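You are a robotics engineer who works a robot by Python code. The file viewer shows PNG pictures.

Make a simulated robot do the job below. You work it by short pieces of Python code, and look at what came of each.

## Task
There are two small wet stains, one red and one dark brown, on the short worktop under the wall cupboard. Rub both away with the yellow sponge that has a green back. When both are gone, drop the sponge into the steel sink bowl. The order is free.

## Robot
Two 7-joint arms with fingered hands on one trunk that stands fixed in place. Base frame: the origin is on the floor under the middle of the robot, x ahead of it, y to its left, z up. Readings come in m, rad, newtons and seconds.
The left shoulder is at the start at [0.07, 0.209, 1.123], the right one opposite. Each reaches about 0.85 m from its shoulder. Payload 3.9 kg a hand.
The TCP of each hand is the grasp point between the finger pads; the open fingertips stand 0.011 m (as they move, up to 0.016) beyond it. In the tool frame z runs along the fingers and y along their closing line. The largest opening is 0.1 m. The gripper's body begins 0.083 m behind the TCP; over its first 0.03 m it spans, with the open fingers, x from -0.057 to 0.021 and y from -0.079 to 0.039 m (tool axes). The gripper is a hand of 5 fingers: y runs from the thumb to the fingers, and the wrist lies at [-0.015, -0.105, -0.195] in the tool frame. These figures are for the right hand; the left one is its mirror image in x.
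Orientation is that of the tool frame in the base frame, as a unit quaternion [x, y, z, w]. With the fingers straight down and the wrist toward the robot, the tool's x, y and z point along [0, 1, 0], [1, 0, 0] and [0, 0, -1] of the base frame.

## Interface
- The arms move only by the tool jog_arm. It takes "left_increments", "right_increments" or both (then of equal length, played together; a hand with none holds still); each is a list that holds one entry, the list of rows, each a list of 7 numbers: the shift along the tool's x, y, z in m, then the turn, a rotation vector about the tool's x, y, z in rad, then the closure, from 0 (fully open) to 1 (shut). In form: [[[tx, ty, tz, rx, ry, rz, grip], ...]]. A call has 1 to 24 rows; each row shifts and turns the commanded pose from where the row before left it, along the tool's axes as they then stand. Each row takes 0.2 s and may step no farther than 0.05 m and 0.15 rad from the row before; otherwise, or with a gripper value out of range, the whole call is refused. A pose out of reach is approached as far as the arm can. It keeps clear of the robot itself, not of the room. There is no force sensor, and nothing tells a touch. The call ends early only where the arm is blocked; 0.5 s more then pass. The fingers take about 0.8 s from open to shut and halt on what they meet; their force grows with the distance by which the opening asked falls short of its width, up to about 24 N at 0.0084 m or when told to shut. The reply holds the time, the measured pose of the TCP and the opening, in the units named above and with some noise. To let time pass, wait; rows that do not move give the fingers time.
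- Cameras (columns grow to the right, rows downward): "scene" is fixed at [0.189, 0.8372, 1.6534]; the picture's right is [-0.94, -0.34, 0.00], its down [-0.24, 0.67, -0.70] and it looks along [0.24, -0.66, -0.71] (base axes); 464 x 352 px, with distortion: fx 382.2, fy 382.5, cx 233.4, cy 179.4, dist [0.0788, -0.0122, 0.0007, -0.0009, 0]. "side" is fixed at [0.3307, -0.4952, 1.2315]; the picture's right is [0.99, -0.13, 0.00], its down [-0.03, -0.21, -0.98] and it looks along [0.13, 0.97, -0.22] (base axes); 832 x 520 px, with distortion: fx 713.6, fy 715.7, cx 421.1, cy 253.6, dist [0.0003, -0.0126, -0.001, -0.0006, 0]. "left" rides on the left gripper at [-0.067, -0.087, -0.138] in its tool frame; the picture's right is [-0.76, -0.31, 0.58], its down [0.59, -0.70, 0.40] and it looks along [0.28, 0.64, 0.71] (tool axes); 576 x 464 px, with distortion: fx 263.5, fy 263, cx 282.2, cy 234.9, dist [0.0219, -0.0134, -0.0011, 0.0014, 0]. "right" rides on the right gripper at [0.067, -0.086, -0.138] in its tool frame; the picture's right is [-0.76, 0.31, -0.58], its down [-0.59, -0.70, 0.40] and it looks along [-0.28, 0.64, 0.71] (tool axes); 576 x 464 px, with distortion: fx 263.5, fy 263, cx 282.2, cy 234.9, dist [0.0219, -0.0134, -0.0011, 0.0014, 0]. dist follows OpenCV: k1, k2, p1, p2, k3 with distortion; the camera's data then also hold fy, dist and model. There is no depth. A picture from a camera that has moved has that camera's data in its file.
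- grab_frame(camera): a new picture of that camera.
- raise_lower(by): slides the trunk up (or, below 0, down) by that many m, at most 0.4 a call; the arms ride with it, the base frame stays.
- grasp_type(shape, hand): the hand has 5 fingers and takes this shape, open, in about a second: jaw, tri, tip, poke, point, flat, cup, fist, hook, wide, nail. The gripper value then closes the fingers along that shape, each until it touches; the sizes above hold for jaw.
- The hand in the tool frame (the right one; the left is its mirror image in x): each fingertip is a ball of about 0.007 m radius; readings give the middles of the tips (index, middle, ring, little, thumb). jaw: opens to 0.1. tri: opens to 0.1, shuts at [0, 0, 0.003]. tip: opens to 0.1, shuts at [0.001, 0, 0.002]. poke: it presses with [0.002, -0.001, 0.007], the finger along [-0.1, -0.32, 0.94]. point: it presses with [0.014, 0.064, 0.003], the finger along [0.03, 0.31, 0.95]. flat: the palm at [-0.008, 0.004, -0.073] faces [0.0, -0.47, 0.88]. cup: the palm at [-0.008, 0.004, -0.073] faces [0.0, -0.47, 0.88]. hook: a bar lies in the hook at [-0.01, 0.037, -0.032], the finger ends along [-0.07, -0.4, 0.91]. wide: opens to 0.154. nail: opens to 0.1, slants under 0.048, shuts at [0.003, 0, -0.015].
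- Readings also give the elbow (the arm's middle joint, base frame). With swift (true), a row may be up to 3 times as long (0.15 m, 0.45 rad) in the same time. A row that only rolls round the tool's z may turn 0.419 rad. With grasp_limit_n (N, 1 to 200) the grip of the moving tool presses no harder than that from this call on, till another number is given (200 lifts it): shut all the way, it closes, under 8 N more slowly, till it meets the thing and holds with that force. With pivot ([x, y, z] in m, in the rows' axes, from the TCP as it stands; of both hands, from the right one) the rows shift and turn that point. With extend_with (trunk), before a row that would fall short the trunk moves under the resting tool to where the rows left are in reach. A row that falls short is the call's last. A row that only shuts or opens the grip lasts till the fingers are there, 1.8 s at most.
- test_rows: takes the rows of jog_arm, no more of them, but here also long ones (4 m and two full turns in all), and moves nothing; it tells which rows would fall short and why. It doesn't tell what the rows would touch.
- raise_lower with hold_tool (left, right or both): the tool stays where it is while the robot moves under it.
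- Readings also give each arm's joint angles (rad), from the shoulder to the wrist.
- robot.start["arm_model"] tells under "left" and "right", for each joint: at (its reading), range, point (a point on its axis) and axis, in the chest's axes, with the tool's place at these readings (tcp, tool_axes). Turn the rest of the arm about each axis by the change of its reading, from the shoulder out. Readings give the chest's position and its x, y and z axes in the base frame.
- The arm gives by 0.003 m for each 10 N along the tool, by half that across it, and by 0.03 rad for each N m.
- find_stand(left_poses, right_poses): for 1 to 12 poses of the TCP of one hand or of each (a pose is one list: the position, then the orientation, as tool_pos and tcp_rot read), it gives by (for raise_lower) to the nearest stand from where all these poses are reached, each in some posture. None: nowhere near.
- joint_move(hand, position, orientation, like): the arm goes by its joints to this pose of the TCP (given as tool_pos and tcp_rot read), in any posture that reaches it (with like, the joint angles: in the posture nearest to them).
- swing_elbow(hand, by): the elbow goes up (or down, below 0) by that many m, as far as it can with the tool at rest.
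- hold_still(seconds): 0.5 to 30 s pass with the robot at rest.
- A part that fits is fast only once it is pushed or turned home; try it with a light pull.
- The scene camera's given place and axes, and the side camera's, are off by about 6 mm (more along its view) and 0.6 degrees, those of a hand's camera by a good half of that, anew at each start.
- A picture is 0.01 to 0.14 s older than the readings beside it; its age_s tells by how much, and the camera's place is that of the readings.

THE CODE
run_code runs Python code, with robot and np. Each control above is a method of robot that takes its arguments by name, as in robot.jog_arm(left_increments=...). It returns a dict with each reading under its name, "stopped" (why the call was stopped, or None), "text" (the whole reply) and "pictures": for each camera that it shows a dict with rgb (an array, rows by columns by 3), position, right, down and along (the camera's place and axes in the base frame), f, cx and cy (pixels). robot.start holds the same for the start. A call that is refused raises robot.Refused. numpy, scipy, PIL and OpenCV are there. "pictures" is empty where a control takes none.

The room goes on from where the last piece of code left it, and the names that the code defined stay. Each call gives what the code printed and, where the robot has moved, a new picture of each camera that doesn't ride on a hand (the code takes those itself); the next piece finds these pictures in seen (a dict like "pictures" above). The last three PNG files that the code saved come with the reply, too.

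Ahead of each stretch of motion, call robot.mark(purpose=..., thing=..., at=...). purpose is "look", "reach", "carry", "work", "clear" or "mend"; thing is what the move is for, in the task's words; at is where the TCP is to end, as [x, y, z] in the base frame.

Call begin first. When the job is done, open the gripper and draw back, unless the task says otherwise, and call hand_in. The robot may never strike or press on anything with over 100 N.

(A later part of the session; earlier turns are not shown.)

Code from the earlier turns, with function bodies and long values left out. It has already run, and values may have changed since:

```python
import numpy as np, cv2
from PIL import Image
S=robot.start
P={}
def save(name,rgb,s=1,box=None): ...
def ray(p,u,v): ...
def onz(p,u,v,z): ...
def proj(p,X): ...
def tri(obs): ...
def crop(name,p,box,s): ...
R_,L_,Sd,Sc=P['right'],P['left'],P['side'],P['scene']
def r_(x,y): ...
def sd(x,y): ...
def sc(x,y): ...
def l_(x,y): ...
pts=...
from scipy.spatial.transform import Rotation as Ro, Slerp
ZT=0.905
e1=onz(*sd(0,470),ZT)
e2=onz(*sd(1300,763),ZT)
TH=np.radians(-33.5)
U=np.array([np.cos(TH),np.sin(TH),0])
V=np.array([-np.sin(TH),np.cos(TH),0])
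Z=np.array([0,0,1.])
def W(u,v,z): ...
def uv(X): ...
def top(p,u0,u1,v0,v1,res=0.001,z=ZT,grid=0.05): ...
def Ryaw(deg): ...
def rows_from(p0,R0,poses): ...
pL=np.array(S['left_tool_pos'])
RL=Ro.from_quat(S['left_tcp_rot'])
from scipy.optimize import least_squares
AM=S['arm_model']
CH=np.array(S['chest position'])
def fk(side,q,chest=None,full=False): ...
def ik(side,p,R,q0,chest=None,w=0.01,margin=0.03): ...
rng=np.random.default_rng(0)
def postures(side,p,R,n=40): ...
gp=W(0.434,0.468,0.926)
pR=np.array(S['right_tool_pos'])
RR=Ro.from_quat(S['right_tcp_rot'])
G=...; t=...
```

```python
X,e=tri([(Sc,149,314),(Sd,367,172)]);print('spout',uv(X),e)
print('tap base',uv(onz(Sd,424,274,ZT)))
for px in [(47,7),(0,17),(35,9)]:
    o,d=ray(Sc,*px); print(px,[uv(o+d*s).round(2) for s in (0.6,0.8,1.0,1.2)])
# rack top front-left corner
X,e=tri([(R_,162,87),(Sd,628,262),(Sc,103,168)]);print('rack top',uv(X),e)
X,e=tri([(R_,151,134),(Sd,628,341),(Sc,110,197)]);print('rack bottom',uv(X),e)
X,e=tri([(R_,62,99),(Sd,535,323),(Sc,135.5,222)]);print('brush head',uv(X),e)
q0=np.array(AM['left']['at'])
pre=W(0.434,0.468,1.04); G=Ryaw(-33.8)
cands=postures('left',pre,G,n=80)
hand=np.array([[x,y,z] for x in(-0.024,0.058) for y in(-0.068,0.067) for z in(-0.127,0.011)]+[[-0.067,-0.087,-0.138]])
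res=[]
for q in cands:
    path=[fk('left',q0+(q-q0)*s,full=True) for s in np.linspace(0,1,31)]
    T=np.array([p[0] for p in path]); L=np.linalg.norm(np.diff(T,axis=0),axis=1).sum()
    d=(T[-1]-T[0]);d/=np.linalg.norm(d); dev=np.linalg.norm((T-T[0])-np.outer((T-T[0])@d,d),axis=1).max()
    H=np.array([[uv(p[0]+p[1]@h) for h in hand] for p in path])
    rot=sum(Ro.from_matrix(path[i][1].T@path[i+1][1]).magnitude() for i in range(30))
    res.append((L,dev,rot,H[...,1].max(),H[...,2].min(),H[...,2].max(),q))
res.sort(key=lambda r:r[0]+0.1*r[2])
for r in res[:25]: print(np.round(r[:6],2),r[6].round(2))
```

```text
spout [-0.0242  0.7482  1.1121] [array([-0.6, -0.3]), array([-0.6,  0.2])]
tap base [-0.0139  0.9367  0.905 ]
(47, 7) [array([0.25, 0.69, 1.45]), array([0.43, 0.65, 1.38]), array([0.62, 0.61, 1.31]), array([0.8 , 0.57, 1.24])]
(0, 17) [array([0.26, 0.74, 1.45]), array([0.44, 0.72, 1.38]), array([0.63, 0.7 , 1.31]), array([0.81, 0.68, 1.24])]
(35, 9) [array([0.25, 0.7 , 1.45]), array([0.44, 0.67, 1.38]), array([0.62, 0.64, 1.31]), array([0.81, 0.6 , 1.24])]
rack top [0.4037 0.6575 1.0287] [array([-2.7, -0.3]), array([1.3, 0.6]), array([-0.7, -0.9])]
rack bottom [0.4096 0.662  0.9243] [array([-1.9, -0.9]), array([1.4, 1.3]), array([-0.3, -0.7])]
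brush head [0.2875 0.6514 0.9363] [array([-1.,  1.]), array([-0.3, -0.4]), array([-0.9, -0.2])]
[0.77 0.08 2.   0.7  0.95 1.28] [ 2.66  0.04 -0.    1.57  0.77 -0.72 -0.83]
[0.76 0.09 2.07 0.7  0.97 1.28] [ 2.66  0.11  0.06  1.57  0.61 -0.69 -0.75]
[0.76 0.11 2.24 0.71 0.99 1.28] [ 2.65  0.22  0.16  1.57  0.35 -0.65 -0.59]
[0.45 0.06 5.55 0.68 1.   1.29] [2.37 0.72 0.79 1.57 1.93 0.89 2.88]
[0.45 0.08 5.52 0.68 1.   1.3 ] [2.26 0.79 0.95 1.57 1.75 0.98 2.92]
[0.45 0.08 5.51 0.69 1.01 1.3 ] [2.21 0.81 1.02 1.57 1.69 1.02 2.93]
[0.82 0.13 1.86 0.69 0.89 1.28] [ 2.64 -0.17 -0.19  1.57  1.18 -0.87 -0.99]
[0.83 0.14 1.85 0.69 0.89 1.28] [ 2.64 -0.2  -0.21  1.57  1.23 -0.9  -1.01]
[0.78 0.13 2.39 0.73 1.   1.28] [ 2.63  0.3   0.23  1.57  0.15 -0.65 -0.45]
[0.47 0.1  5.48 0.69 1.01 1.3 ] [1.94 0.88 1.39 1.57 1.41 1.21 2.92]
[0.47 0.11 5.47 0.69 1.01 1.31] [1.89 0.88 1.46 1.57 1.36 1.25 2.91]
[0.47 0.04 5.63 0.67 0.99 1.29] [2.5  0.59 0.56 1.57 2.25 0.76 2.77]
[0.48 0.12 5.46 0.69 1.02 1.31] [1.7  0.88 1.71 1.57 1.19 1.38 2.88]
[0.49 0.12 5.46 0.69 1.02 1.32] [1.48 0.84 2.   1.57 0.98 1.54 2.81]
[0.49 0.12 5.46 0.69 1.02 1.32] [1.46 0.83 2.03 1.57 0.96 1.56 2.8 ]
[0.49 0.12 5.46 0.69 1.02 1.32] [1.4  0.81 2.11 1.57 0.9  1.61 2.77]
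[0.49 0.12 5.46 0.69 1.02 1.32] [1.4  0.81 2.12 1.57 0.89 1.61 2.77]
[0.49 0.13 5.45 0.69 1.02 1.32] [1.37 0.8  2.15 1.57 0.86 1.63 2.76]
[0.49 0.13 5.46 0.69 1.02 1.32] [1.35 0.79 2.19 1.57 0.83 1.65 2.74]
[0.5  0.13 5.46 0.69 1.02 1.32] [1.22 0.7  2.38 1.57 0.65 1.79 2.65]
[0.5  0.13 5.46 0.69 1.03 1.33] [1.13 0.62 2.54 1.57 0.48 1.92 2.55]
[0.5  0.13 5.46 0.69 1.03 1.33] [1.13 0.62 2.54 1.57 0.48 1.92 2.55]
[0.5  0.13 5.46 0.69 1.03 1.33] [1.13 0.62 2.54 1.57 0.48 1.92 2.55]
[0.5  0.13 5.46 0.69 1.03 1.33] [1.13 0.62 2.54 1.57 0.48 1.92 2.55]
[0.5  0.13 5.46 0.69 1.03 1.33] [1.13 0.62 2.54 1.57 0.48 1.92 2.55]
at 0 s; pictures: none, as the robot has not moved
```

```python
def show(q0,q,n=11):
    for s in np.linspace(0,1,n):
        p,T,J=fk('left',q0+(q-q0)*s,full=True)
        H=np.array([uv(p+T@h) for h in hand])
        print('%.1f'%s,'tcp',uv(p).round(2),'z',(T[:,2]@np.array([U,V,Z]).T).round(2),'y',(T[:,1]@np.array([U,V,Z]).T).round(2),'elb',uv(J[3]).round(2),'wr',uv(J[5]).round(2),'Hv',H[:,1].max().round(2),'Hz',H[:,2].min().round(2))
pre=W(0.434,0.468,1.02)
for seed in ([2.65,0.22,0.16,1.57,0.35,-0.65,-0.59],[2.5,0.6,0.56,1.57,-0.4,-0.75,0.0],[2.2,0.8,1.0,1.57,-0.9,-0.9,0.3],[1.6,0.9,1.8,1.57,-1.5,-1.3,0.5]):
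    q,e=ik('left',pre,G,np.array(seed),w=0.002);print(q.round(2),e); show(q0,q)
    qq=q
    for p in [W(0.434,0.468,0.925),W(0.29,0.465,0.925),W(0.405,0.565,0.925),W(0.405,0.565,0.99),W(0.1,0.62,0.97)]:
        qq,e=ik('left',p,G,qq,w=0.002); print('    ',qq.round(2),round(e,4),uv(fk('left',qq,full=True)[2][3]).round(2))
G2=Ryaw(56.2)
t=robot.test_rows(left_increments=[rows_from(pL,RL,[(gp+[0,0,.08],G2,0.15),(gp,G2,0.15),(W(0.29,0.465,0.925),G2,1),(W(0.405,0.565,0.925),G2,1),(W(0.405,0.565,0.99),G2,1),(W(0.12,0.6,0.99),G2,1)])])
print(t['text'])
```

```text
[ 2.62  0.23  0.16  1.59  0.34 -0.6  -0.62] 7.017722264160483e-07
0.0 tcp [0.05 0.57 1.14] z [ 0.  0. -1.] y [0.47 0.88 0.  ] elb [-0.29  0.37  1.19] wr [-0.01  0.49  1.33] Hv 0.66 Hz 1.13
0.1 tcp [0.13 0.61 1.12] z [ 0.21  0.01 -0.98] y [0.46 0.88 0.11] elb [-0.26  0.41  1.15] wr [0.02 0.52 1.3 ] Hv 0.7 Hz 1.09
0.2 tcp [0.21 0.62 1.11] z [ 0.39  0.01 -0.92] y [0.46 0.86 0.21] elb [-0.23  0.45  1.14] wr [0.08 0.54 1.26] Hv 0.71 Hz 1.06
0.3 tcp [0.31 0.61 1.11] z [ 0.54 -0.01 -0.84] y [0.49 0.82 0.3 ] elb [-0.18  0.48  1.13] wr [0.14 0.53 1.23] Hv 0.7 Hz 1.05
0.4 tcp [0.39 0.57 1.11] z [ 0.64 -0.06 -0.77] y [0.55 0.74 0.4 ] elb [-0.13  0.49  1.14] wr [0.2  0.51 1.21] Hv 0.66 Hz 1.04
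0.5 tcp [0.46 0.51 1.1 ] z [ 0.68 -0.14 -0.72] y [0.62 0.62 0.47] elb [-0.08  0.5   1.17] wr [0.26 0.48 1.19] Hv 0.61 Hz 1.03
0.6 tcp [0.51 0.45 1.09] z [ 0.66 -0.23 -0.71] y [0.72 0.46 0.52] elb [-0.04  0.49  1.2 ] wr [0.3  0.46 1.17] Hv 0.56 Hz 1.02
0.7 tcp [0.52 0.4  1.06] z [ 0.58 -0.29 -0.76] y [0.82 0.27 0.51] elb [-0.    0.47  1.24] wr [0.32 0.44 1.15] Hv 0.51 Hz 1.0
0.8 tcp [0.51 0.38 1.03] z [ 0.42 -0.28 -0.86] y [0.9  0.09 0.42] elb [0.02 0.44 1.28] wr [0.34 0.44 1.15] Hv 0.48 Hz 0.98
0.9 tcp [0.48 0.41 1.01] z [ 0.22 -0.18 -0.96] y [ 0.97 -0.03  0.23] elb [0.04 0.4  1.32] wr [0.34 0.46 1.17] Hv 0.49 Hz 0.97
1.0 tcp [0.43 0.47 1.02] z [-0.  0. -1.] y [ 1.   -0.01  0.  ] elb [0.05 0.35 1.35] wr [0.33 0.48 1.21] Hv 0.53 Hz 1.01
     [ 2.43  0.29  0.2   1.64  0.27 -0.36 -0.78] 0.0 [0.07 0.39 1.32]
     [ 2.82  0.55 -0.06  2.12  0.14 -0.24 -0.97] 0.0 [-0.05  0.4   1.35]
     [ 2.35  0.45  0.16  1.43  0.28 -0.56 -0.86] 0.0 [0.05 0.43 1.29]
     [ 2.47  0.41  0.12  1.41  0.3  -0.71 -0.75] 0.0 [0.04 0.41 1.31]
     [ 2.94  0.45 -0.76  1.84  0.91 -1.01 -1.61] 0.0 [-0.08  0.37  1.36]
[ 2.49  0.56  0.51  1.59 -0.48 -0.69 -0.02] 1.2303441952115825e-06
0.0 tcp [0.05 0.57 1.14] z [ 0.  0. -1.] y [0.47 0.88 0.  ] elb [-0.29  0.37  1.19] wr [-0.01  0.49  1.33] Hv 0.66 Hz 1.13
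0.1 tcp [0.11 0.63 1.14] z [ 0.23  0.11 -0.97] y [0.36 0.91 0.19] elb [-0.27  0.41  1.16] wr [0.01 0.52 1.3 ] Hv 0.72 Hz 1.11
0.2 tcp [0.18 0.67 1.15] z [ 0.44  0.21 -0.87] y [0.28 0.89 0.36] elb [-0.24  0.44  1.14] wr [0.05 0.54 1.28] Hv 0.76 Hz 1.1
0.3 tcp [0.26 0.68 1.17] z [ 0.62  0.26 -0.74] y [0.24 0.84 0.49] elb [-0.21  0.46  1.13] wr [0.1  0.55 1.25] Hv 0.77 Hz 1.1
0.4 tcp [0.34 0.65 1.19] z [ 0.78  0.22 -0.59] y [0.25 0.76 0.61] elb [-0.17  0.48  1.14] wr [0.15 0.54 1.23] Hv 0.74 Hz 1.11
0.5 tcp [0.41 0.6  1.2 ] z [ 0.87  0.09 -0.49] y [0.33 0.64 0.69] elb [-0.13  0.49  1.15] wr [0.2  0.53 1.22] Hv 0.69 Hz 1.12
0.6 tcp [0.47 0.52 1.2 ] z [ 0.87 -0.1  -0.47] y [0.46 0.48 0.75] elb [-0.09  0.5   1.17] wr [0.25 0.51 1.21] Hv 0.62 Hz 1.12
0.7 tcp [0.5  0.45 1.17] z [ 0.78 -0.27 -0.57] y [0.63 0.28 0.72] elb [-0.05  0.49  1.2 ] wr [0.28 0.49 1.2 ] Hv 0.56 Hz 1.09
0.8 tcp [0.5  0.41 1.11] z [ 0.57 -0.32 -0.75] y [0.81 0.07 0.58] elb [-0.03  0.48  1.24] wr [0.31 0.48 1.19] Hv 0.51 Hz 1.05
0.9 tcp [0.48 0.41 1.05] z [ 0.3  -0.22 -0.93] y [ 0.95 -0.06  0.32] elb [-0.01  0.46  1.27] wr [0.32 0.48 1.2 ] Hv 0.5 Hz 1.01
1.0 tcp [0.43 0.47 1.02] z [-0.  0. -1.] y [ 1.   -0.01  0.  ] elb [0.01 0.43 1.31] wr [0.33 0.48 1.21] Hv 0.53 Hz 1.01
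     [ 2.34  0.54  0.46  1.64 -0.6  -0.44 -0.08] 0.0 [0.03 0.44 1.28]
     [ 2.82  0.77  0.03  2.12 -0.72 -0.33 -0.18] 0.0 [-0.09  0.43  1.31]
     [ 2.25  0.7   0.48  1.43 -0.4  -0.62 -0.4 ] 0.0 [0.01 0.47 1.25]
     [ 2.37  0.69  0.48  1.41 -0.34 -0.77 -0.32] 0.0 [-0.    0.46  1.27]
     [ 2.26  1.9   1.16  1.84 -0.86 -1.6  -0.14] 0.0 [-0.25  0.42  1.07]
[ 2.22  0.8   0.96  1.59 -0.92 -0.95  0.31] 4.872439045441812e-07
0.0 tcp [0.05 0.57 1.14] z [ 0.  0. -1.] y [0.47 0.88 0.  ] elb [-0.29  0.37  1.19] wr [-0.01  0.49  1.33] Hv 0.66 Hz 1.13
0.1 tcp [0.1  0.65 1.16] z [ 0.24  0.2  -0.95] y [0.32 0.91 0.27] elb [-0.27  0.4   1.16] wr [0.01 0.52 1.31] Hv 0.73 Hz 1.12
0.2 tcp [0.16 0.69 1.19] z [ 0.46  0.36 -0.81] y [0.19 0.86 0.48] elb [-0.25  0.43  1.15] wr [0.03 0.54 1.29] Hv 0.78 Hz 1.13
0.3 tcp [0.22 0.71 1.22] z [ 0.66  0.43 -0.62] y [0.11 0.76 0.64] elb [-0.22  0.45  1.14] wr [0.07 0.55 1.27] Hv 0.79 Hz 1.15
0.4 tcp [0.29 0.69 1.26] z [ 0.83  0.37 -0.43] y [0.1  0.66 0.75] elb [-0.19  0.47  1.13] wr [0.11 0.56 1.25] Hv 0.77 Hz 1.17
0.5 tcp [0.36 0.63 1.27] z [ 0.93  0.18 -0.31] y [0.17 0.54 0.82] elb [-0.16  0.48  1.14] wr [0.16 0.55 1.24] Hv 0.72 Hz 1.19
0.6 tcp [0.42 0.56 1.26] z [ 0.94 -0.06 -0.33] y [0.33 0.39 0.86] elb [-0.12  0.49  1.15] wr [0.2  0.54 1.23] Hv 0.64 Hz 1.18
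0.7 tcp [0.46 0.48 1.22] z [ 0.83 -0.27 -0.49] y [0.55 0.21 0.81] elb [-0.09  0.5   1.17] wr [0.24 0.53 1.22] Hv 0.58 Hz 1.14
0.8 tcp [0.47 0.43 1.15] z [ 0.6  -0.34 -0.72] y [0.77 0.02 0.64] elb [-0.06  0.5   1.19] wr [0.28 0.51 1.22] Hv 0.53 Hz 1.08
0.9 tcp [0.46 0.42 1.07] z [ 0.31 -0.24 -0.92] y [ 0.94 -0.09  0.34] elb [-0.03  0.49  1.21] wr [0.31 0.49 1.21] Hv 0.52 Hz 1.03
1.0 tcp [0.43 0.47 1.02] z [-0.  0. -1.] y [ 1.   -0.01  0.  ] elb [-0.01  0.47  1.24] wr [0.33 0.48 1.21] Hv 0.53 Hz 1.01
     [ 2.08  0.8   0.89  1.64 -1.12 -0.72  0.31] 0.0 [0.   0.48 1.21]
     [ 2.23  1.39  0.87  2.12 -1.33 -0.96  0.38] 0.0 [-0.15  0.49  1.15]
     [ 1.9   0.94  1.09  1.43 -0.96 -0.89 -0.01] 0.0 [-0.02  0.5   1.17]
     [ 2.01  0.94  1.12  1.41 -0.88 -1.04  0.04] 0.0 [-0.03  0.49  1.19]
     [ 2.02  1.88  1.34  1.84 -0.83 -1.51 -0.2 ] 0.0 [-0.26  0.42  1.09]
[ 1.58  0.88  1.81  1.6  -1.24 -1.39  0.53] 1.8489834304492883e-06
0.0 tcp [0.05 0.57 1.14] z [ 0.  0. -1.] y [0.47 0.88 0.  ] elb [-0.29  0.37  1.19] wr [-0.01  0.49  1.33] Hv 0.66 Hz 1.13
0.1 tcp [0.1  0.65 1.18] z [ 0.25  0.28 -0.93] y [0.31 0.88 0.35] elb [-0.27  0.4   1.17] wr [0.01 0.51 1.32] Hv 0.74 Hz 1.14
0.2 tcp [0.16 0.7  1.24] z [ 0.48  0.48 -0.73] y [0.17 0.76 0.62] elb [-0.25  0.42  1.16] wr [0.03 0.53 1.31] Hv 0.78 Hz 1.17
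0.3 tcp [0.21 0.7  1.29] z [ 0.7   0.53 -0.47] y [0.07 0.6  0.79] elb [-0.23  0.45  1.15] wr [0.06 0.55 1.3 ] Hv 0.78 Hz 1.21
0.4 tcp [0.28 0.67 1.33] z [ 0.87  0.41 -0.26] y [0.06 0.45 0.89] elb [-0.2   0.46  1.14] wr [0.09 0.55 1.28] Hv 0.75 Hz 1.24
0.5 tcp [0.33 0.61 1.33] z [ 0.97  0.16 -0.19] y [0.13 0.32 0.94] elb [-0.17  0.48  1.13] wr [0.13 0.56 1.27] Hv 0.69 Hz 1.25
0.6 tcp [0.39 0.54 1.3 ] z [ 0.95 -0.11 -0.28] y [0.3  0.17 0.94] elb [-0.14  0.49  1.13] wr [0.17 0.56 1.26] Hv 0.62 Hz 1.22
0.7 tcp [0.42 0.48 1.24] z [ 0.81 -0.29 -0.5 ] y [0.53 0.02 0.85] elb [-0.1   0.5   1.12] wr [0.21 0.55 1.24] Hv 0.57 Hz 1.17
0.8 tcp [0.44 0.44 1.16] z [ 0.57 -0.33 -0.75] y [ 0.77 -0.12  0.63] elb [-0.07  0.5   1.13] wr [0.25 0.53 1.23] Hv 0.55 Hz 1.09
0.9 tcp [0.44 0.44 1.08] z [ 0.28 -0.21 -0.94] y [ 0.94 -0.15  0.31] elb [-0.03  0.5   1.13] wr [0.29 0.51 1.22] Hv 0.53 Hz 1.04
1.0 tcp [0.43 0.47 1.02] z [-0.  0. -1.] y [ 1.   -0.01  0.  ] elb [0.   0.5  1.13] wr [0.33 0.48 1.21] Hv 0.53 Hz 1.01
     [ 1.42  0.91  1.75  1.64 -1.42 -1.17  0.47] 0.0 [-0.01  0.5   1.1 ]
     [ 1.39  1.42  1.75  2.12 -1.37 -1.11  0.42] 0.0 [-0.15  0.49  1.12]
     [ 1.41  0.98  1.78  1.43 -1.23 -1.17  0.13] 0.0 [-0.03  0.5   1.1 ]
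     [ 1.53  0.97  1.81  1.41 -1.15 -1.33  0.2 ] 0.0 [-0.02  0.5   1.12]
     [ 1.6   1.87  1.66  1.84 -0.76 -1.38 -0.29] 0.0 [-0.26  0.42  1.12]
every row is in reach
left fingertips at the last pose, as now bent (base frame): [[0.466, 0.477, 0.991], [0.453, 0.488, 0.987], [0.44, 0.498, 0.991], [0.425, 0.503, 1.012], [0.398, 0.386, 0.988]]
at 0 s; pictures: scene, side
```

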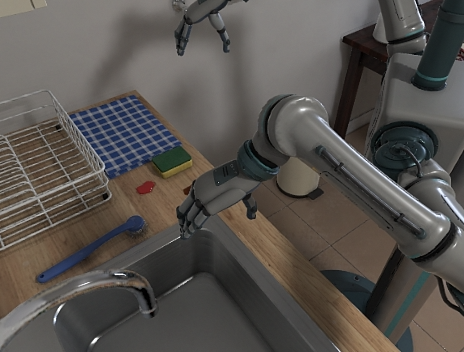

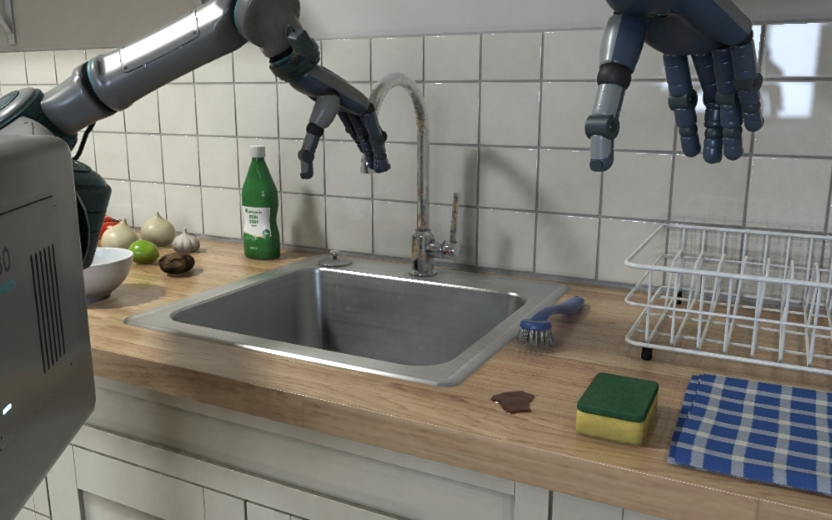

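```python
B=np.array([U,V,Z])
# hand as spheres in the tool frame (left)
HS=[([x,0.057,0.0],0.011) for x in(-0.006,0.011,0.028)]+[([0.043,0.054,-0.02],0.011),([0,-0.058,0],0.011),([0,-0.055,-0.04],0.014),([0,-0.04,-0.08],0.025)]
HS+=[([x,0.048,-0.04],0.014) for x in(-0.008,0.015,0.042)]+[([x,0.015,-0.09],0.025) for x in(0,0.035)]+[([0.017,-0.03,-0.13],0.042),([0.015,-0.07,-0.165],0.045),([0.015,-0.105,-0.195],0.055),([-0.067,-0.087,-0.138],0.025)]
HP=np.array([h[0] for h in HS]);HR=np.array([h[1] for h in HS])
def spheres(side,q):
    p,T,J=fk(side,q,full=True); hp=HP*([1,1,1] if side=='left' else [-1,1,1])
    C=np.vstack([p+hp@T.T,[J[3]+(J[5]-J[3])*s for s in np.linspace(0,1,6)]]); return C@B.T,np.r_[HR,[0.06]*6]
RC,RRad=spheres('right',np.array(AM['right']['at']))
tap=np.array([[-0.024,0.748,1.112],[-0.024,0.75,1.17],[-0.022,0.78,1.23],[-0.02,0.84,1.26],[-0.015,0.93,1.2],[-0.015,0.935,1.05]])
def boxd(C,lo,hi): return np.linalg.norm(np.maximum(np.maximum(np.array(lo)-C,C-np.array(hi)),0),axis=1)
def clear(q):
    C,r=spheres('left',q)
    return [(np.linalg.norm(C[:,None]-RC[None],axis=2)-r[:,None]-RRad[None]).min(),(np.linalg.norm(C[:,None]-tap[None],axis=2)-r[:,None]-0.015).min(),
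      (boxd(C,[0.40,0.655,0.9],[0.85,1.0,1.035])-r).min(),(boxd(C,[0.2,0.64,1.37],[0.9,1.1,2])-r).min(),(boxd(C,[-1,0.37,0],[0.85,1.1,0.905])-r).min()]
for e in [(0.434,0.468,1.0),(0.41,0.48,1.02),(0.38,0.48,1.03),(0.35,0.49,1.04)]:
  for seed in ([2.65,0.22,0.16,1.57,0.35,-0.65,-0.59],[2.6,0.4,0.33,1.57,-0.05,-0.65,-0.3],[2.5,0.6,0.56,1.57,-0.4,-0.75,0.0],[2.2,0.8,1.0,1.57,-0.9,-0.9,0.3]):
    q,er=ik('left',W(*e),G,np.array(seed),w=0.002)
    ss=np.linspace(0,1,31)
    c=np.array([clear(q0+(q-q0)*s) for s in ss]).min(0)
    T=np.array([fk('left',q0+(q-q0)*s)[0] for s in ss]); d=(T[-1]-T[0]);d/=np.linalg.norm(d); dev=np.linalg.norm((T-T[0])-np.outer((T-T[0])@d,d),axis=1).max()
    print(e,q.round(2),'rh,tap,rack,cup,top',c.round(3),'dev',dev.round(2),'len',np.linalg.norm(np.diff(T,axis=0),axis=1).sum().round(2),'zmin',T[:,2].min().round(3))
print('option B')
qq=q0
for p in [W(0.2,0.53,1.08),W(0.434,0.468,0.99),W(0.434,0.468,0.925),W(0.29,0.465,0.925),W(0.405,0.565,0.925),W(0.1,0.62,0.97)]:
    qq,e=ik('left',p,G2,qq,w=0.002); print('    ',qq.round(2),round(e,4),uv(fk('left',qq,full=True)[2][3]).round(2),np.round(clear(qq),3))
```

```text
(0.434, 0.468, 1.0) [ 2.59  0.24  0.17  1.61  0.33 -0.55 -0.66] rh,tap,rack,cup,top [0.056 0.1   0.063 0.127 0.063] dev 0.11 len 0.75 zmin 0.991
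(0.434, 0.468, 1.0) [ 2.55  0.39  0.31  1.61 -0.1  -0.55 -0.35] rh,tap,rack,cup,top [0.043 0.096 0.104 0.118 0.079] dev 0.16 len 0.79 zmin 1.0
(0.434, 0.468, 1.0) [ 2.47  0.56  0.5   1.61 -0.51 -0.63 -0.04] rh,tap,rack,cup,top [0.042 0.088 0.125 0.097 0.084] dev 0.2 len 0.83 zmin 1.0
(0.434, 0.468, 1.0) [ 2.19  0.81  0.95  1.61 -0.97 -0.9   0.31] rh,tap,rack,cup,top [0.043 0.079 0.131 0.039 0.084] dev 0.25 len 0.86 zmin 1.0
(0.41, 0.48, 1.02) [ 2.67  0.28  0.13  1.65  0.32 -0.6  -0.66] rh,tap,rack,cup,top [0.047 0.099 0.075 0.127 0.081] dev 0.11 len 0.76 zmin 1.009
(0.41, 0.48, 1.02) [ 2.63  0.45  0.28  1.65 -0.1  -0.6  -0.36] rh,tap,rack,cup,top [0.041 0.095 0.12  0.113 0.098] dev 0.15 len 0.78 zmin 1.02
(0.41, 0.48, 1.02) [ 2.54  0.63  0.48  1.65 -0.5  -0.7  -0.04] rh,tap,rack,cup,top [0.033 0.087 0.121 0.087 0.104] dev 0.2 len 0.82 zmin 1.02
(0.41, 0.48, 1.02) [ 2.25  0.89  0.95  1.65 -0.93 -0.97  0.29] rh,tap,rack,cup,top [0.045 0.078 0.121 0.024 0.104] dev 0.25 len 0.84 zmin 1.02
(0.38, 0.48, 1.03) [ 2.77  0.32  0.08  1.75  0.31 -0.6  -0.68] rh,tap,rack,cup,top [0.036 0.1   0.088 0.126 0.091] dev 0.11 len 0.76 zmin 1.02
(0.38, 0.48, 1.03) [ 2.74  0.5   0.22  1.75 -0.11 -0.61 -0.36] rh,tap,rack,cup,top [0.022 0.096 0.122 0.109 0.108] dev 0.16 len 0.79 zmin 1.03
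(0.38, 0.48, 1.03) [ 2.65  0.7   0.42  1.75 -0.53 -0.72 -0.03] rh,tap,rack,cup,top [0.023 0.087 0.122 0.078 0.114] dev 0.21 len 0.82 zmin 1.03
(0.38, 0.48, 1.03) [ 2.31  0.99  0.94  1.75 -0.95 -1.02  0.32] rh,tap,rack,cup,top [0.041 0.078 0.122 0.013 0.114] dev 0.25 len 0.83 zmin 1.03
(0.35, 0.49, 1.04) [ 2.85  0.37  0.03  1.81  0.3  -0.64 -0.7 ] rh,tap,rack,cup,top [0.032 0.1   0.097 0.125 0.1  ] dev 0.12 len 0.77 zmin 1.029
(0.35, 0.49, 1.04) [ 2.83  0.56  0.16  1.81 -0.12 -0.65 -0.38] rh,tap,rack,cup,top [0.02  0.096 0.114 0.107 0.118] dev 0.16 len 0.79 zmin 1.04
(0.35, 0.49, 1.04) [ 2.76  0.78  0.36  1.81 -0.53 -0.77 -0.04] rh,tap,rack,cup,top [0.022 0.086 0.114 0.07  0.124] dev 0.21 len 0.81 zmin 1.04
(0.35, 0.49, 1.04) [ 2.36  1.1   0.94  1.81 -0.94 -1.1   0.31] rh,tap,rack,cup,top [0.059 0.076 0.114 0.002 0.124] dev 0.25 len 0.81 zmin 1.04
option B
     [ 1.8   1.31  1.8   2.14  0.01  2.73 -2.72] 0.0 [-0.12  0.49  1.15] [0.167 0.198 0.199 0.171 0.164]
     [ 1.54  0.51  1.79  1.48 -0.14  2.54 -2.41] 0.0 [0.1  0.46 1.12] [0.007 0.242 0.119 0.254 0.074]
     [ 1.38  0.52  1.82  1.5  -0.18  2.43 -2.3 ] 0.0 [0.1  0.46 1.08] [0.036 0.243 0.119 0.291 0.009]
     [ 1.33  0.99  1.82  2.11 -0.15  2.56 -2.25] 0.0 [-0.03  0.5   1.09] [0.14  0.175 0.158 0.289 0.009]
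     [ 1.32  0.67  1.92  1.44 -0.09  2.22 -2.35] 0.0 [0.05 0.48 1.07] [0.088 0.211 0.022 0.248 0.009]
     [ 1.47  1.78  1.79  2.21  0.43  1.88 -2.35] 0.0 [-0.24  0.44  1.13] [0.33  0.113 0.248 0.207 0.054]
at 0 s; pictures: none, as the robot has not moved
```

```python
pre=W(0.434,0.464,1.0); G=Ryaw(-33.8)
qd,er=ik('left',pre,G,np.array([2.59,0.26,0.19,1.61,0.28,-0.55,-0.62]),w=0.002); print(qd)
robot.mark(purpose='reach',thing='yellow sponge',at=[float(x) for x in W(0.434,0.464,0.929)])
r=robot.joint_move(hand='left',position=[float(x) for x in pre],orientation=[float(x) for x in G.as_quat()],like=[float(x) for x in qd])
print(r['text'])
def grab(c): return robot.grab_frame(camera=c)['pictures'][c]
P1={c:grab(c) for c in ['left','right','side','scene']}
save('left.png',P1['left']['rgb'],2); save('right.png',P1['right']['rgb'],2)
```

```text
[ 2.5888  0.2511  0.1841  1.6227  0.2764 -0.535  -0.6191]
time_s: 4.1
left_tool_pos: [0.6167, 0.1471, 1.0005]
left_tcp_rot: [0.883, 0.469, 0.0, 0.0]
left_width: 0.1001
left_shape: jaw
left_fingertips: [[-0.0057, 0.0549, 0.0002], [0.0111, 0.0569, 0.0039], [0.0285, 0.057, 0.0], [0.0434, 0.0544, -0.0206], [0.0008, -0.058, 0.0032]]
left_joint angles: [2.592, 0.248, 0.18, 1.625, 0.295, -0.534, -0.641]
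left_elbow: [0.2405, 0.2747, 1.3486]
right_tool_pos: [0.5688, -0.0003, 1.1931]
right_tcp_rot: [0.511, 0.859, 0.0, 0.0]
right_width: 0.0999
right_shape: jaw
right_fingertips: [[0.0053, 0.0546, 0.0006], [-0.0112, 0.057, 0.0035], [-0.0284, 0.0575, -0.0003], [-0.043, 0.053, -0.0209], [0.0004, -0.0585, 0.0037]]
right_joint angles: [2.7, 0.257, 0.756, 1.426, -0.325, -1.065, 0.506]
right_elbow: [0.2125, -0.2619, 1.3707]
trunk travel left (down, up): [-0.765, 0.075]
chest position: [0.0, 0.0, 1.1224]
chest axes: [[1.0, 0.0, 0.0], [0.0, 1.0, 0.0003], [0.0, -0.0003, 1.0]]
at 4 s; pictures: scene, side, left.png, right.png
```

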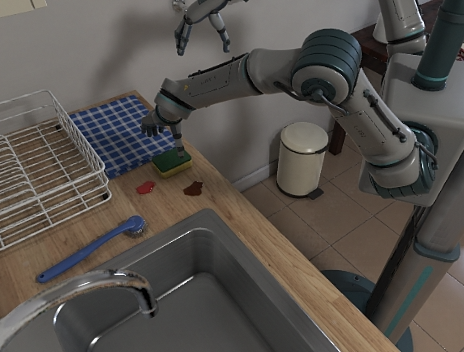

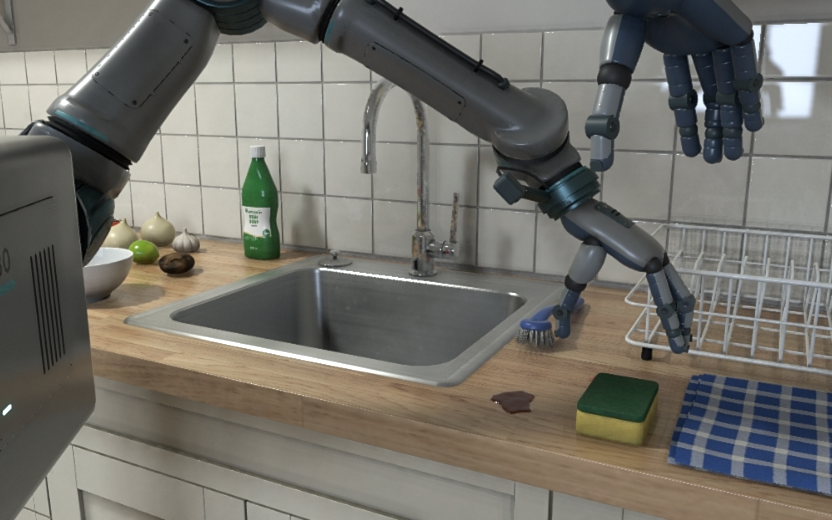

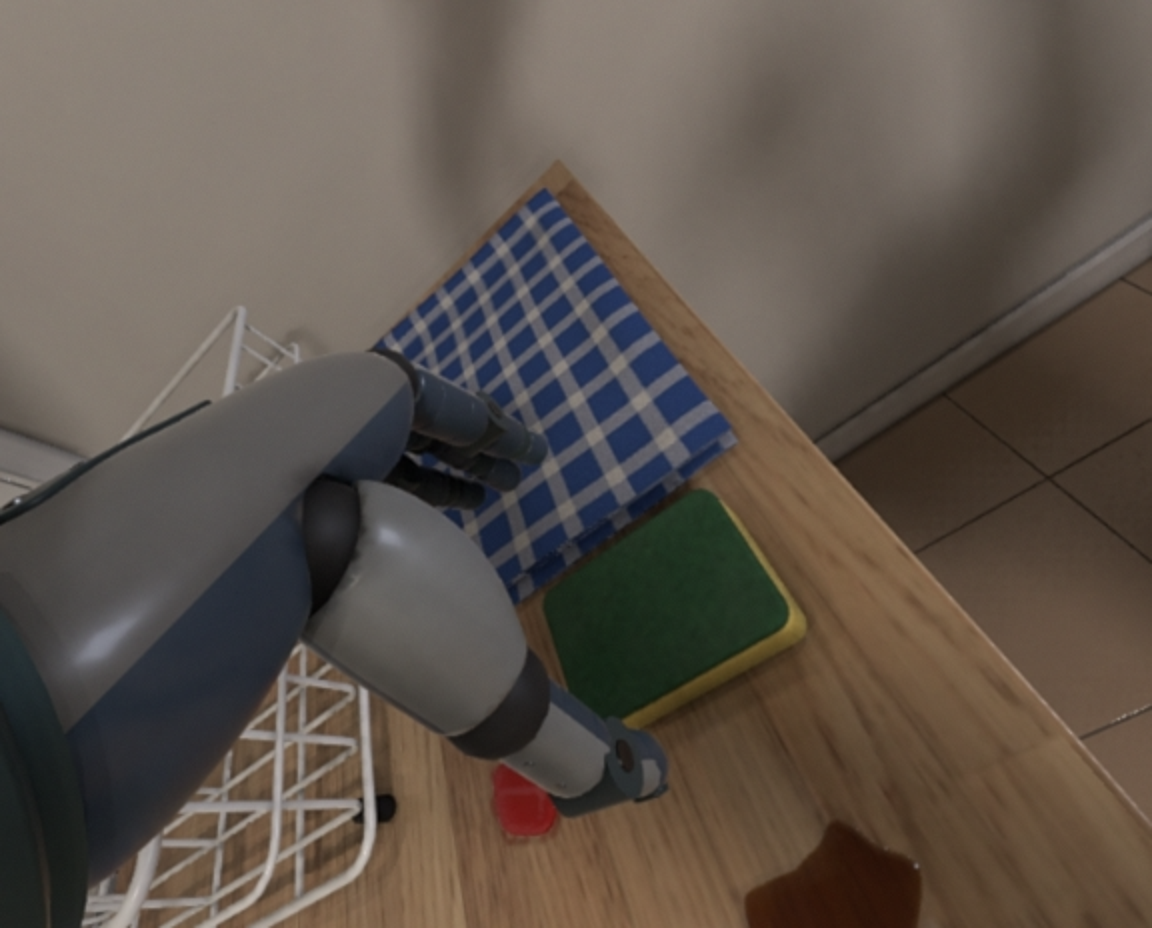

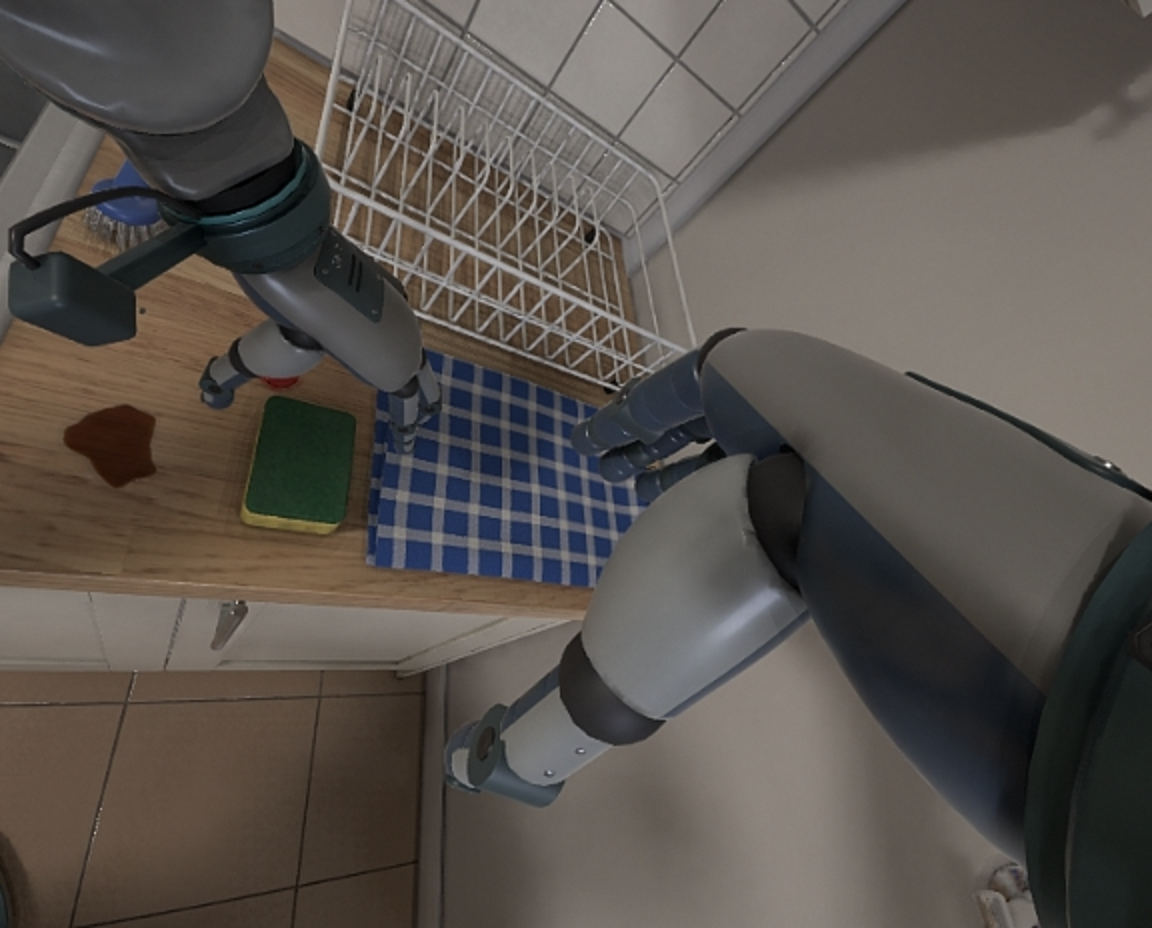

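```python
def tips(r,side='left'):
    return np.array(r[side+'_tool_pos'])+Ro.from_quat(r[side+'_tcp_rot']).apply(np.array(r[side+'_fingertips']))
def over(p,box,s,balls=(),polys=()):
    x0,y0,x1,y1=box
    im=np.ascontiguousarray(cv2.resize(p['rgb'][y0:y1,x0:x1].astype(np.uint8),None,fx=s,fy=s,interpolation=cv2.INTER_CUBIC))
    f=lambda X:((proj(p,X)-[x0,y0]+.5)*s)
    for b in balls:
        c=f(b)[0]; rad=0.007*p['f']/((b-p['position'])@p['along'])*s
        cv2.circle(im,tuple(int(a) for a in c),int(rad),(255,0,255),1)
    for pl in polys: cv2.polylines(im,[f(pl).astype(np.int32)],True,(0,255,255),1)
    return im
def rect(u0,u1,v0,v1,z): return np.array([W(u0,v0,z),W(u1,v0,z),W(u1,v1,z),W(u0,v1,z)])
T=tips(r); pol=[rect(0.4015,0.4662,0.4205,0.516,z) for z in(0.905,0.935)]
Image.fromarray(over(P1['side'],(480,280,720,460),5,T,pol)).save('a.png')
Image.fromarray(over(P1['right'],(80,160,240,280),7,T,pol)).save('b.png')
Image.fromarray(over(P1['left'],(220,190,480,464),4,T,pol)).save('c.png')
L1=P1['left']
for k,px in {'br_rb':(836,822),'br_b':(919,864),'br_tr':(748,893),'cl_near':(739,440)}.items():
    X,e=tri(pts[k]+[(L1,px[0]/2-.5,px[1]/2-.5)]); print(k,uv(X),e)
```

```text
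br_rb [0.3486 0.4512 0.9062] [array([0.2, 0.1]), array([ 2.1, -0.2]), array([3.1, 3.5])]
br_b [0.3308 0.4351 0.9069] [array([-0.1,  0.4]), array([2.5, 0. ]), array([3.6, 4.4])]
br_tr [0.3403 0.4914 0.906 ] [array([0.4, 0.2]), array([ 2.4, -0.2]), array([3.3, 4.7])]
cl_near [0.4941 0.3981 0.9095] [array([ 0.5, -0.3]), array([ 3.8, -1.6]), array([0.8, 0.1]), array([1.7, 2.5])]
at 4 s; pictures: a.png, b.png, c.png
```

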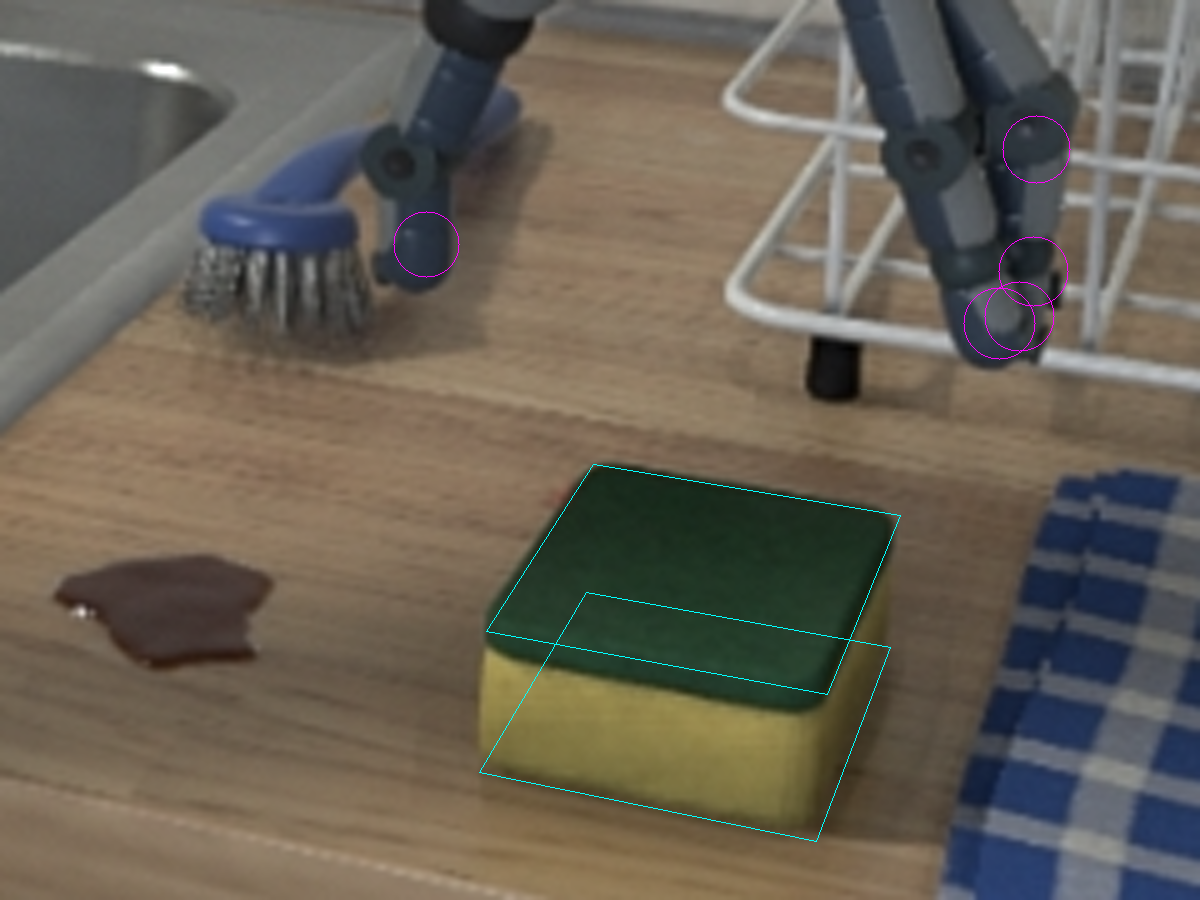

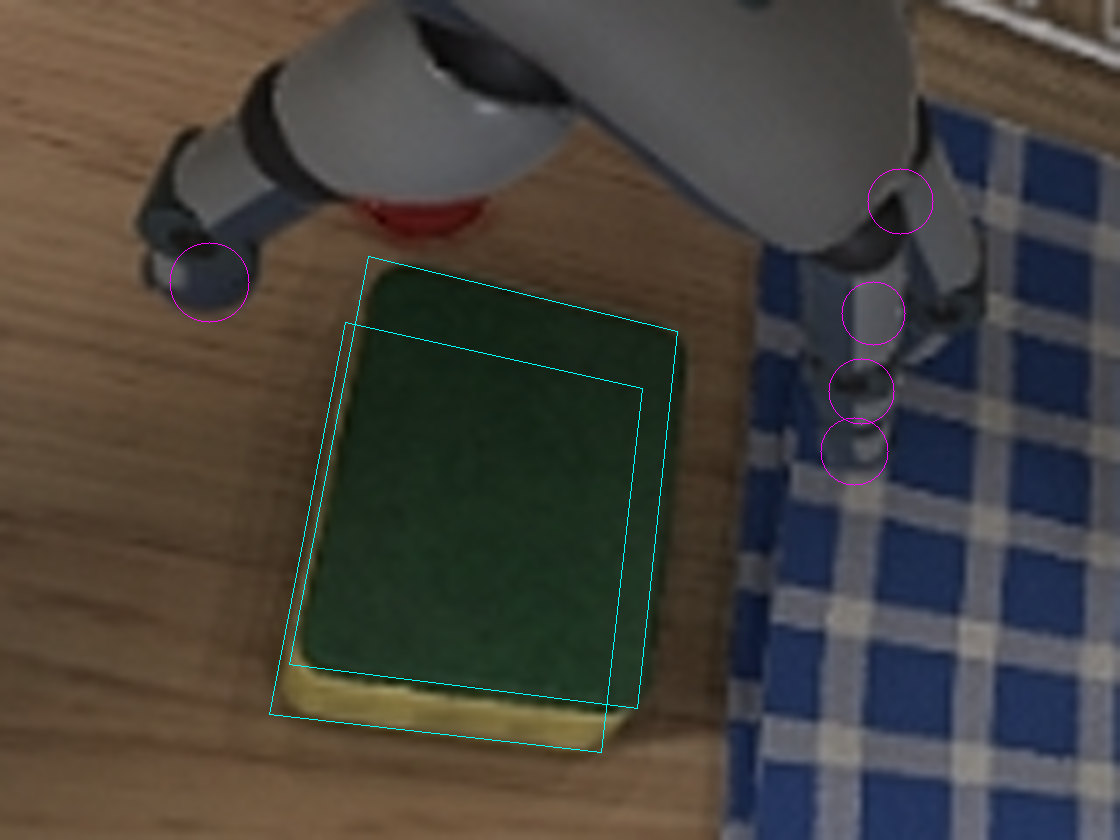

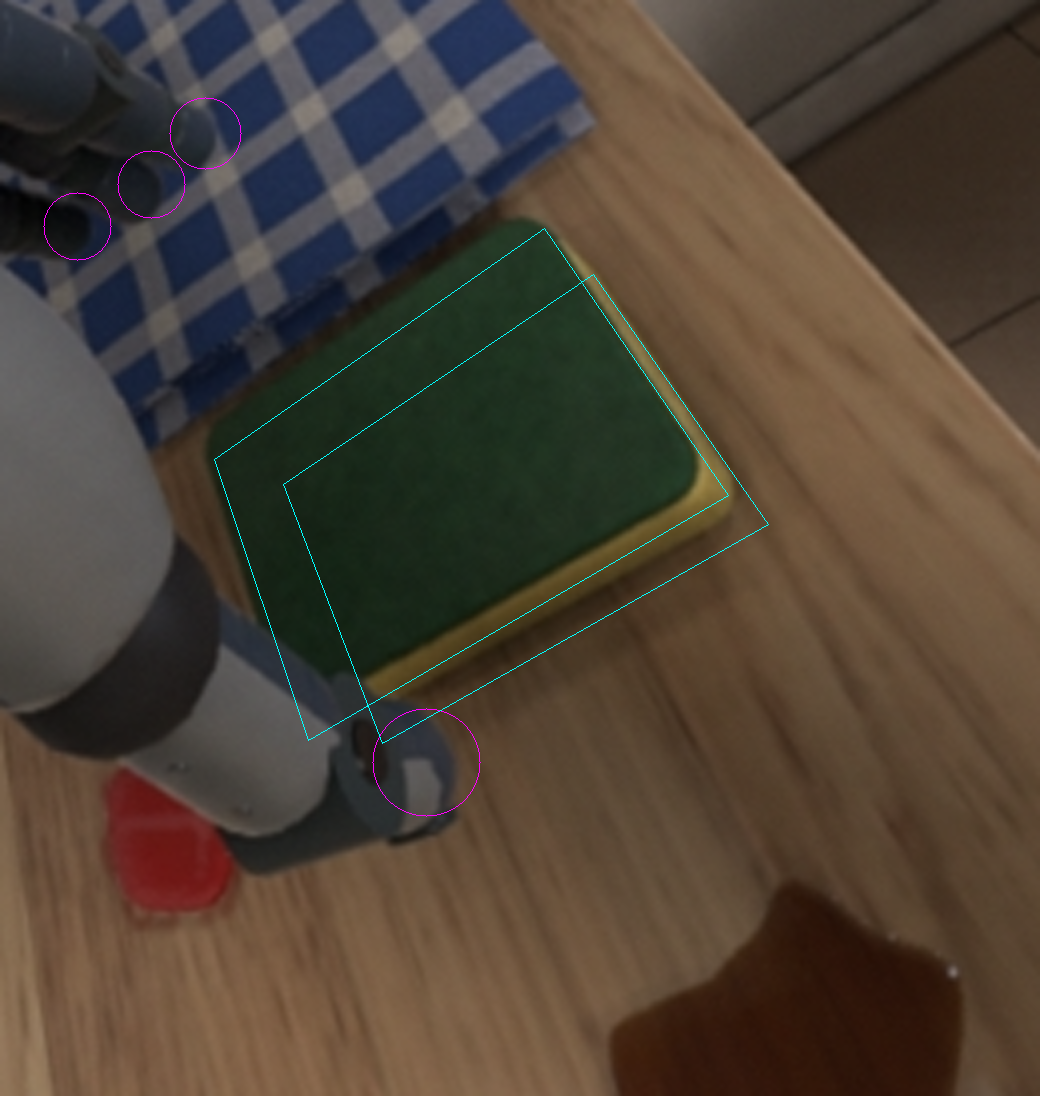

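```python
def fix(p,dx,dy):
    p=dict(p);p['cx']+=dx;p['cy']+=dy;return p
for k in ['br_rb','br_b','br_l','br_tr','sp_fl','sp_fr','sp_nr','sp_nl']:
    o=pts[k]; X,e=tri([(fix(R_,-0.4,0),)+o[0][1:],(fix(Sd,-2.4,2.2),)+o[1][1:]]); print(k,uv(X),e)
cmd={'p':(np.array(r['left_tool_pos'])+pre)/2,'R':G}
def go(poses,**kw):
    rows=rows_from(cmd['p'],cmd['R'],poses)
    res=robot.jog_arm(left_increments=[rows],**kw)
    cmd['p']=np.array(poses[-1][0],float);cmd['R']=poses[-1][1]
    Rm=Ro.from_quat(res['left_tcp_rot'])
    print('stopped',res['stopped'],'t',res['time_s'],'cmd',uv(cmd['p']),'meas',uv(res['left_tool_pos']),'rot err',(cmd['R'].inv()*Rm).as_rotvec().round(3),'w',res['left_width'])
    print(' q',res['left_joint angles'],'elbow',uv(res['left_elbow']).round(2),'chest',res['chest position'])
    return res
ZG=0.931
robot.mark(purpose='reach',thing='yellow sponge',at=[float(x) for x in W(0.4355,0.463,ZG)])
r=go([(W(0.4345,0.4635,0.985),G,0.06),(W(0.4355,0.463,0.962),G,0.12),(W(0.4355,0.463,0.943),G,0.15),(W(0.4355,0.463,0.934),G,0.15),(W(0.4355,0.463,ZG),G,0.15),(W(0.4355,0.463,ZG),G,1.0)])
print(r['text']); print([uv(t) for t in tips(r)])
P2={c:grab(c) for c in ['left','right','side','scene']}
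crop('a.png',P2['side'],(480,300,720,480),5); crop('b.png',P2['right'],(20,140,220,300),5); save('c.png',P2['left']['rgb'],2)
```

```text
br_rb [0.349  0.4502 0.909 ] [array([ 0., -0.]), array([-0.1, -0. ])]
br_b [0.3311 0.4344 0.9097] [array([-0.4,  0. ]), array([ 0.4, -0. ])]
br_l [0.2976 0.4657 0.9068] [array([ 0.2, -0. ]), array([-0.2, -0. ])]
br_tr [0.3404 0.4903 0.9088] [array([ 0., -0.]), array([-0.1, -0. ])]
sp_fl [0.4041 0.5133 0.94  ] [array([ 0.4, -0. ]), array([-0.5,  0.1])]
sp_fr [0.4683 0.5143 0.939 ] [array([ 0.1, -0. ]), array([-0.1,  0. ])]
sp_nr [0.4668 0.4165 0.9405] [array([ 0.1, -0. ]), array([-0.1,  0. ])]
sp_nl [0.4025 0.4179 0.9395] [array([ 0.1, -0. ]), array([-0.1, -0. ])]
stopped None t 7.0 cmd [0.4355 0.463  0.931 ] meas [0.4364 0.4632 0.9313] rot err [-0.003  0.001  0.004] w 0.0609
 q [2.447, 0.288, 0.213, 1.644, 0.244, -0.365, -0.747] elbow [0.07 0.39 1.32] chest [0.0, 0.0003, 1.1224]
time_s: 7.0
left_tool_pos: [0.6196, 0.1454, 0.9313]
left_tcp_rot: [0.883, 0.469, 0.001, 0.001]
left_width: 0.0609
left_shape: jaw
left_fingertips: [[-0.0062, 0.033, 0.0035], [0.0111, 0.0326, 0.0041], [0.0268, 0.0339, 0.0007], [0.0423, 0.0395, -0.0136], [-0.0007, -0.0436, 0.0035]]
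left_joint angles: [2.447, 0.288, 0.213, 1.644, 0.244, -0.365, -0.747]
left_elbow: [0.2712, 0.2863, 1.3185]
right_tool_pos: [0.5688, 0.0, 1.1931]
right_tcp_rot: [0.511, 0.859, 0.0, 0.0]
right_width: 0.0999
right_shape: jaw
right_fingertips: [[0.0053, 0.0546, 0.0006], [-0.0112, 0.057, 0.0035], [-0.0284, 0.0575, -0.0003], [-0.043, 0.053, -0.0209], [0.0004, -0.0585, 0.0037]]
right_joint angles: [2.7, 0.257, 0.756, 1.426, -0.325, -1.065, 0.506]
right_elbow: [0.2125, -0.2619, 1.3707]
left joints allow a turn about the tool's z of: [1.571, -0.524]
trunk travel left (down, up): [-0.765, 0.075]
chest position: [0.0, 0.0003, 1.1224]
chest axes: [[1.0, 0.0, 0.0], [0.0, 1.0, 0.0], [0.0, 0.0, 1.0]]
[array([0.4694, 0.4567, 0.9279]), array([0.4691, 0.474 , 0.9273]), array([0.4706, 0.4897, 0.9307]), array([0.4763, 0.5051, 0.945 ]), array([0.3928, 0.4629, 0.9277])]
at 7 s; pictures: scene, side, a.png, b.png, c.png
```

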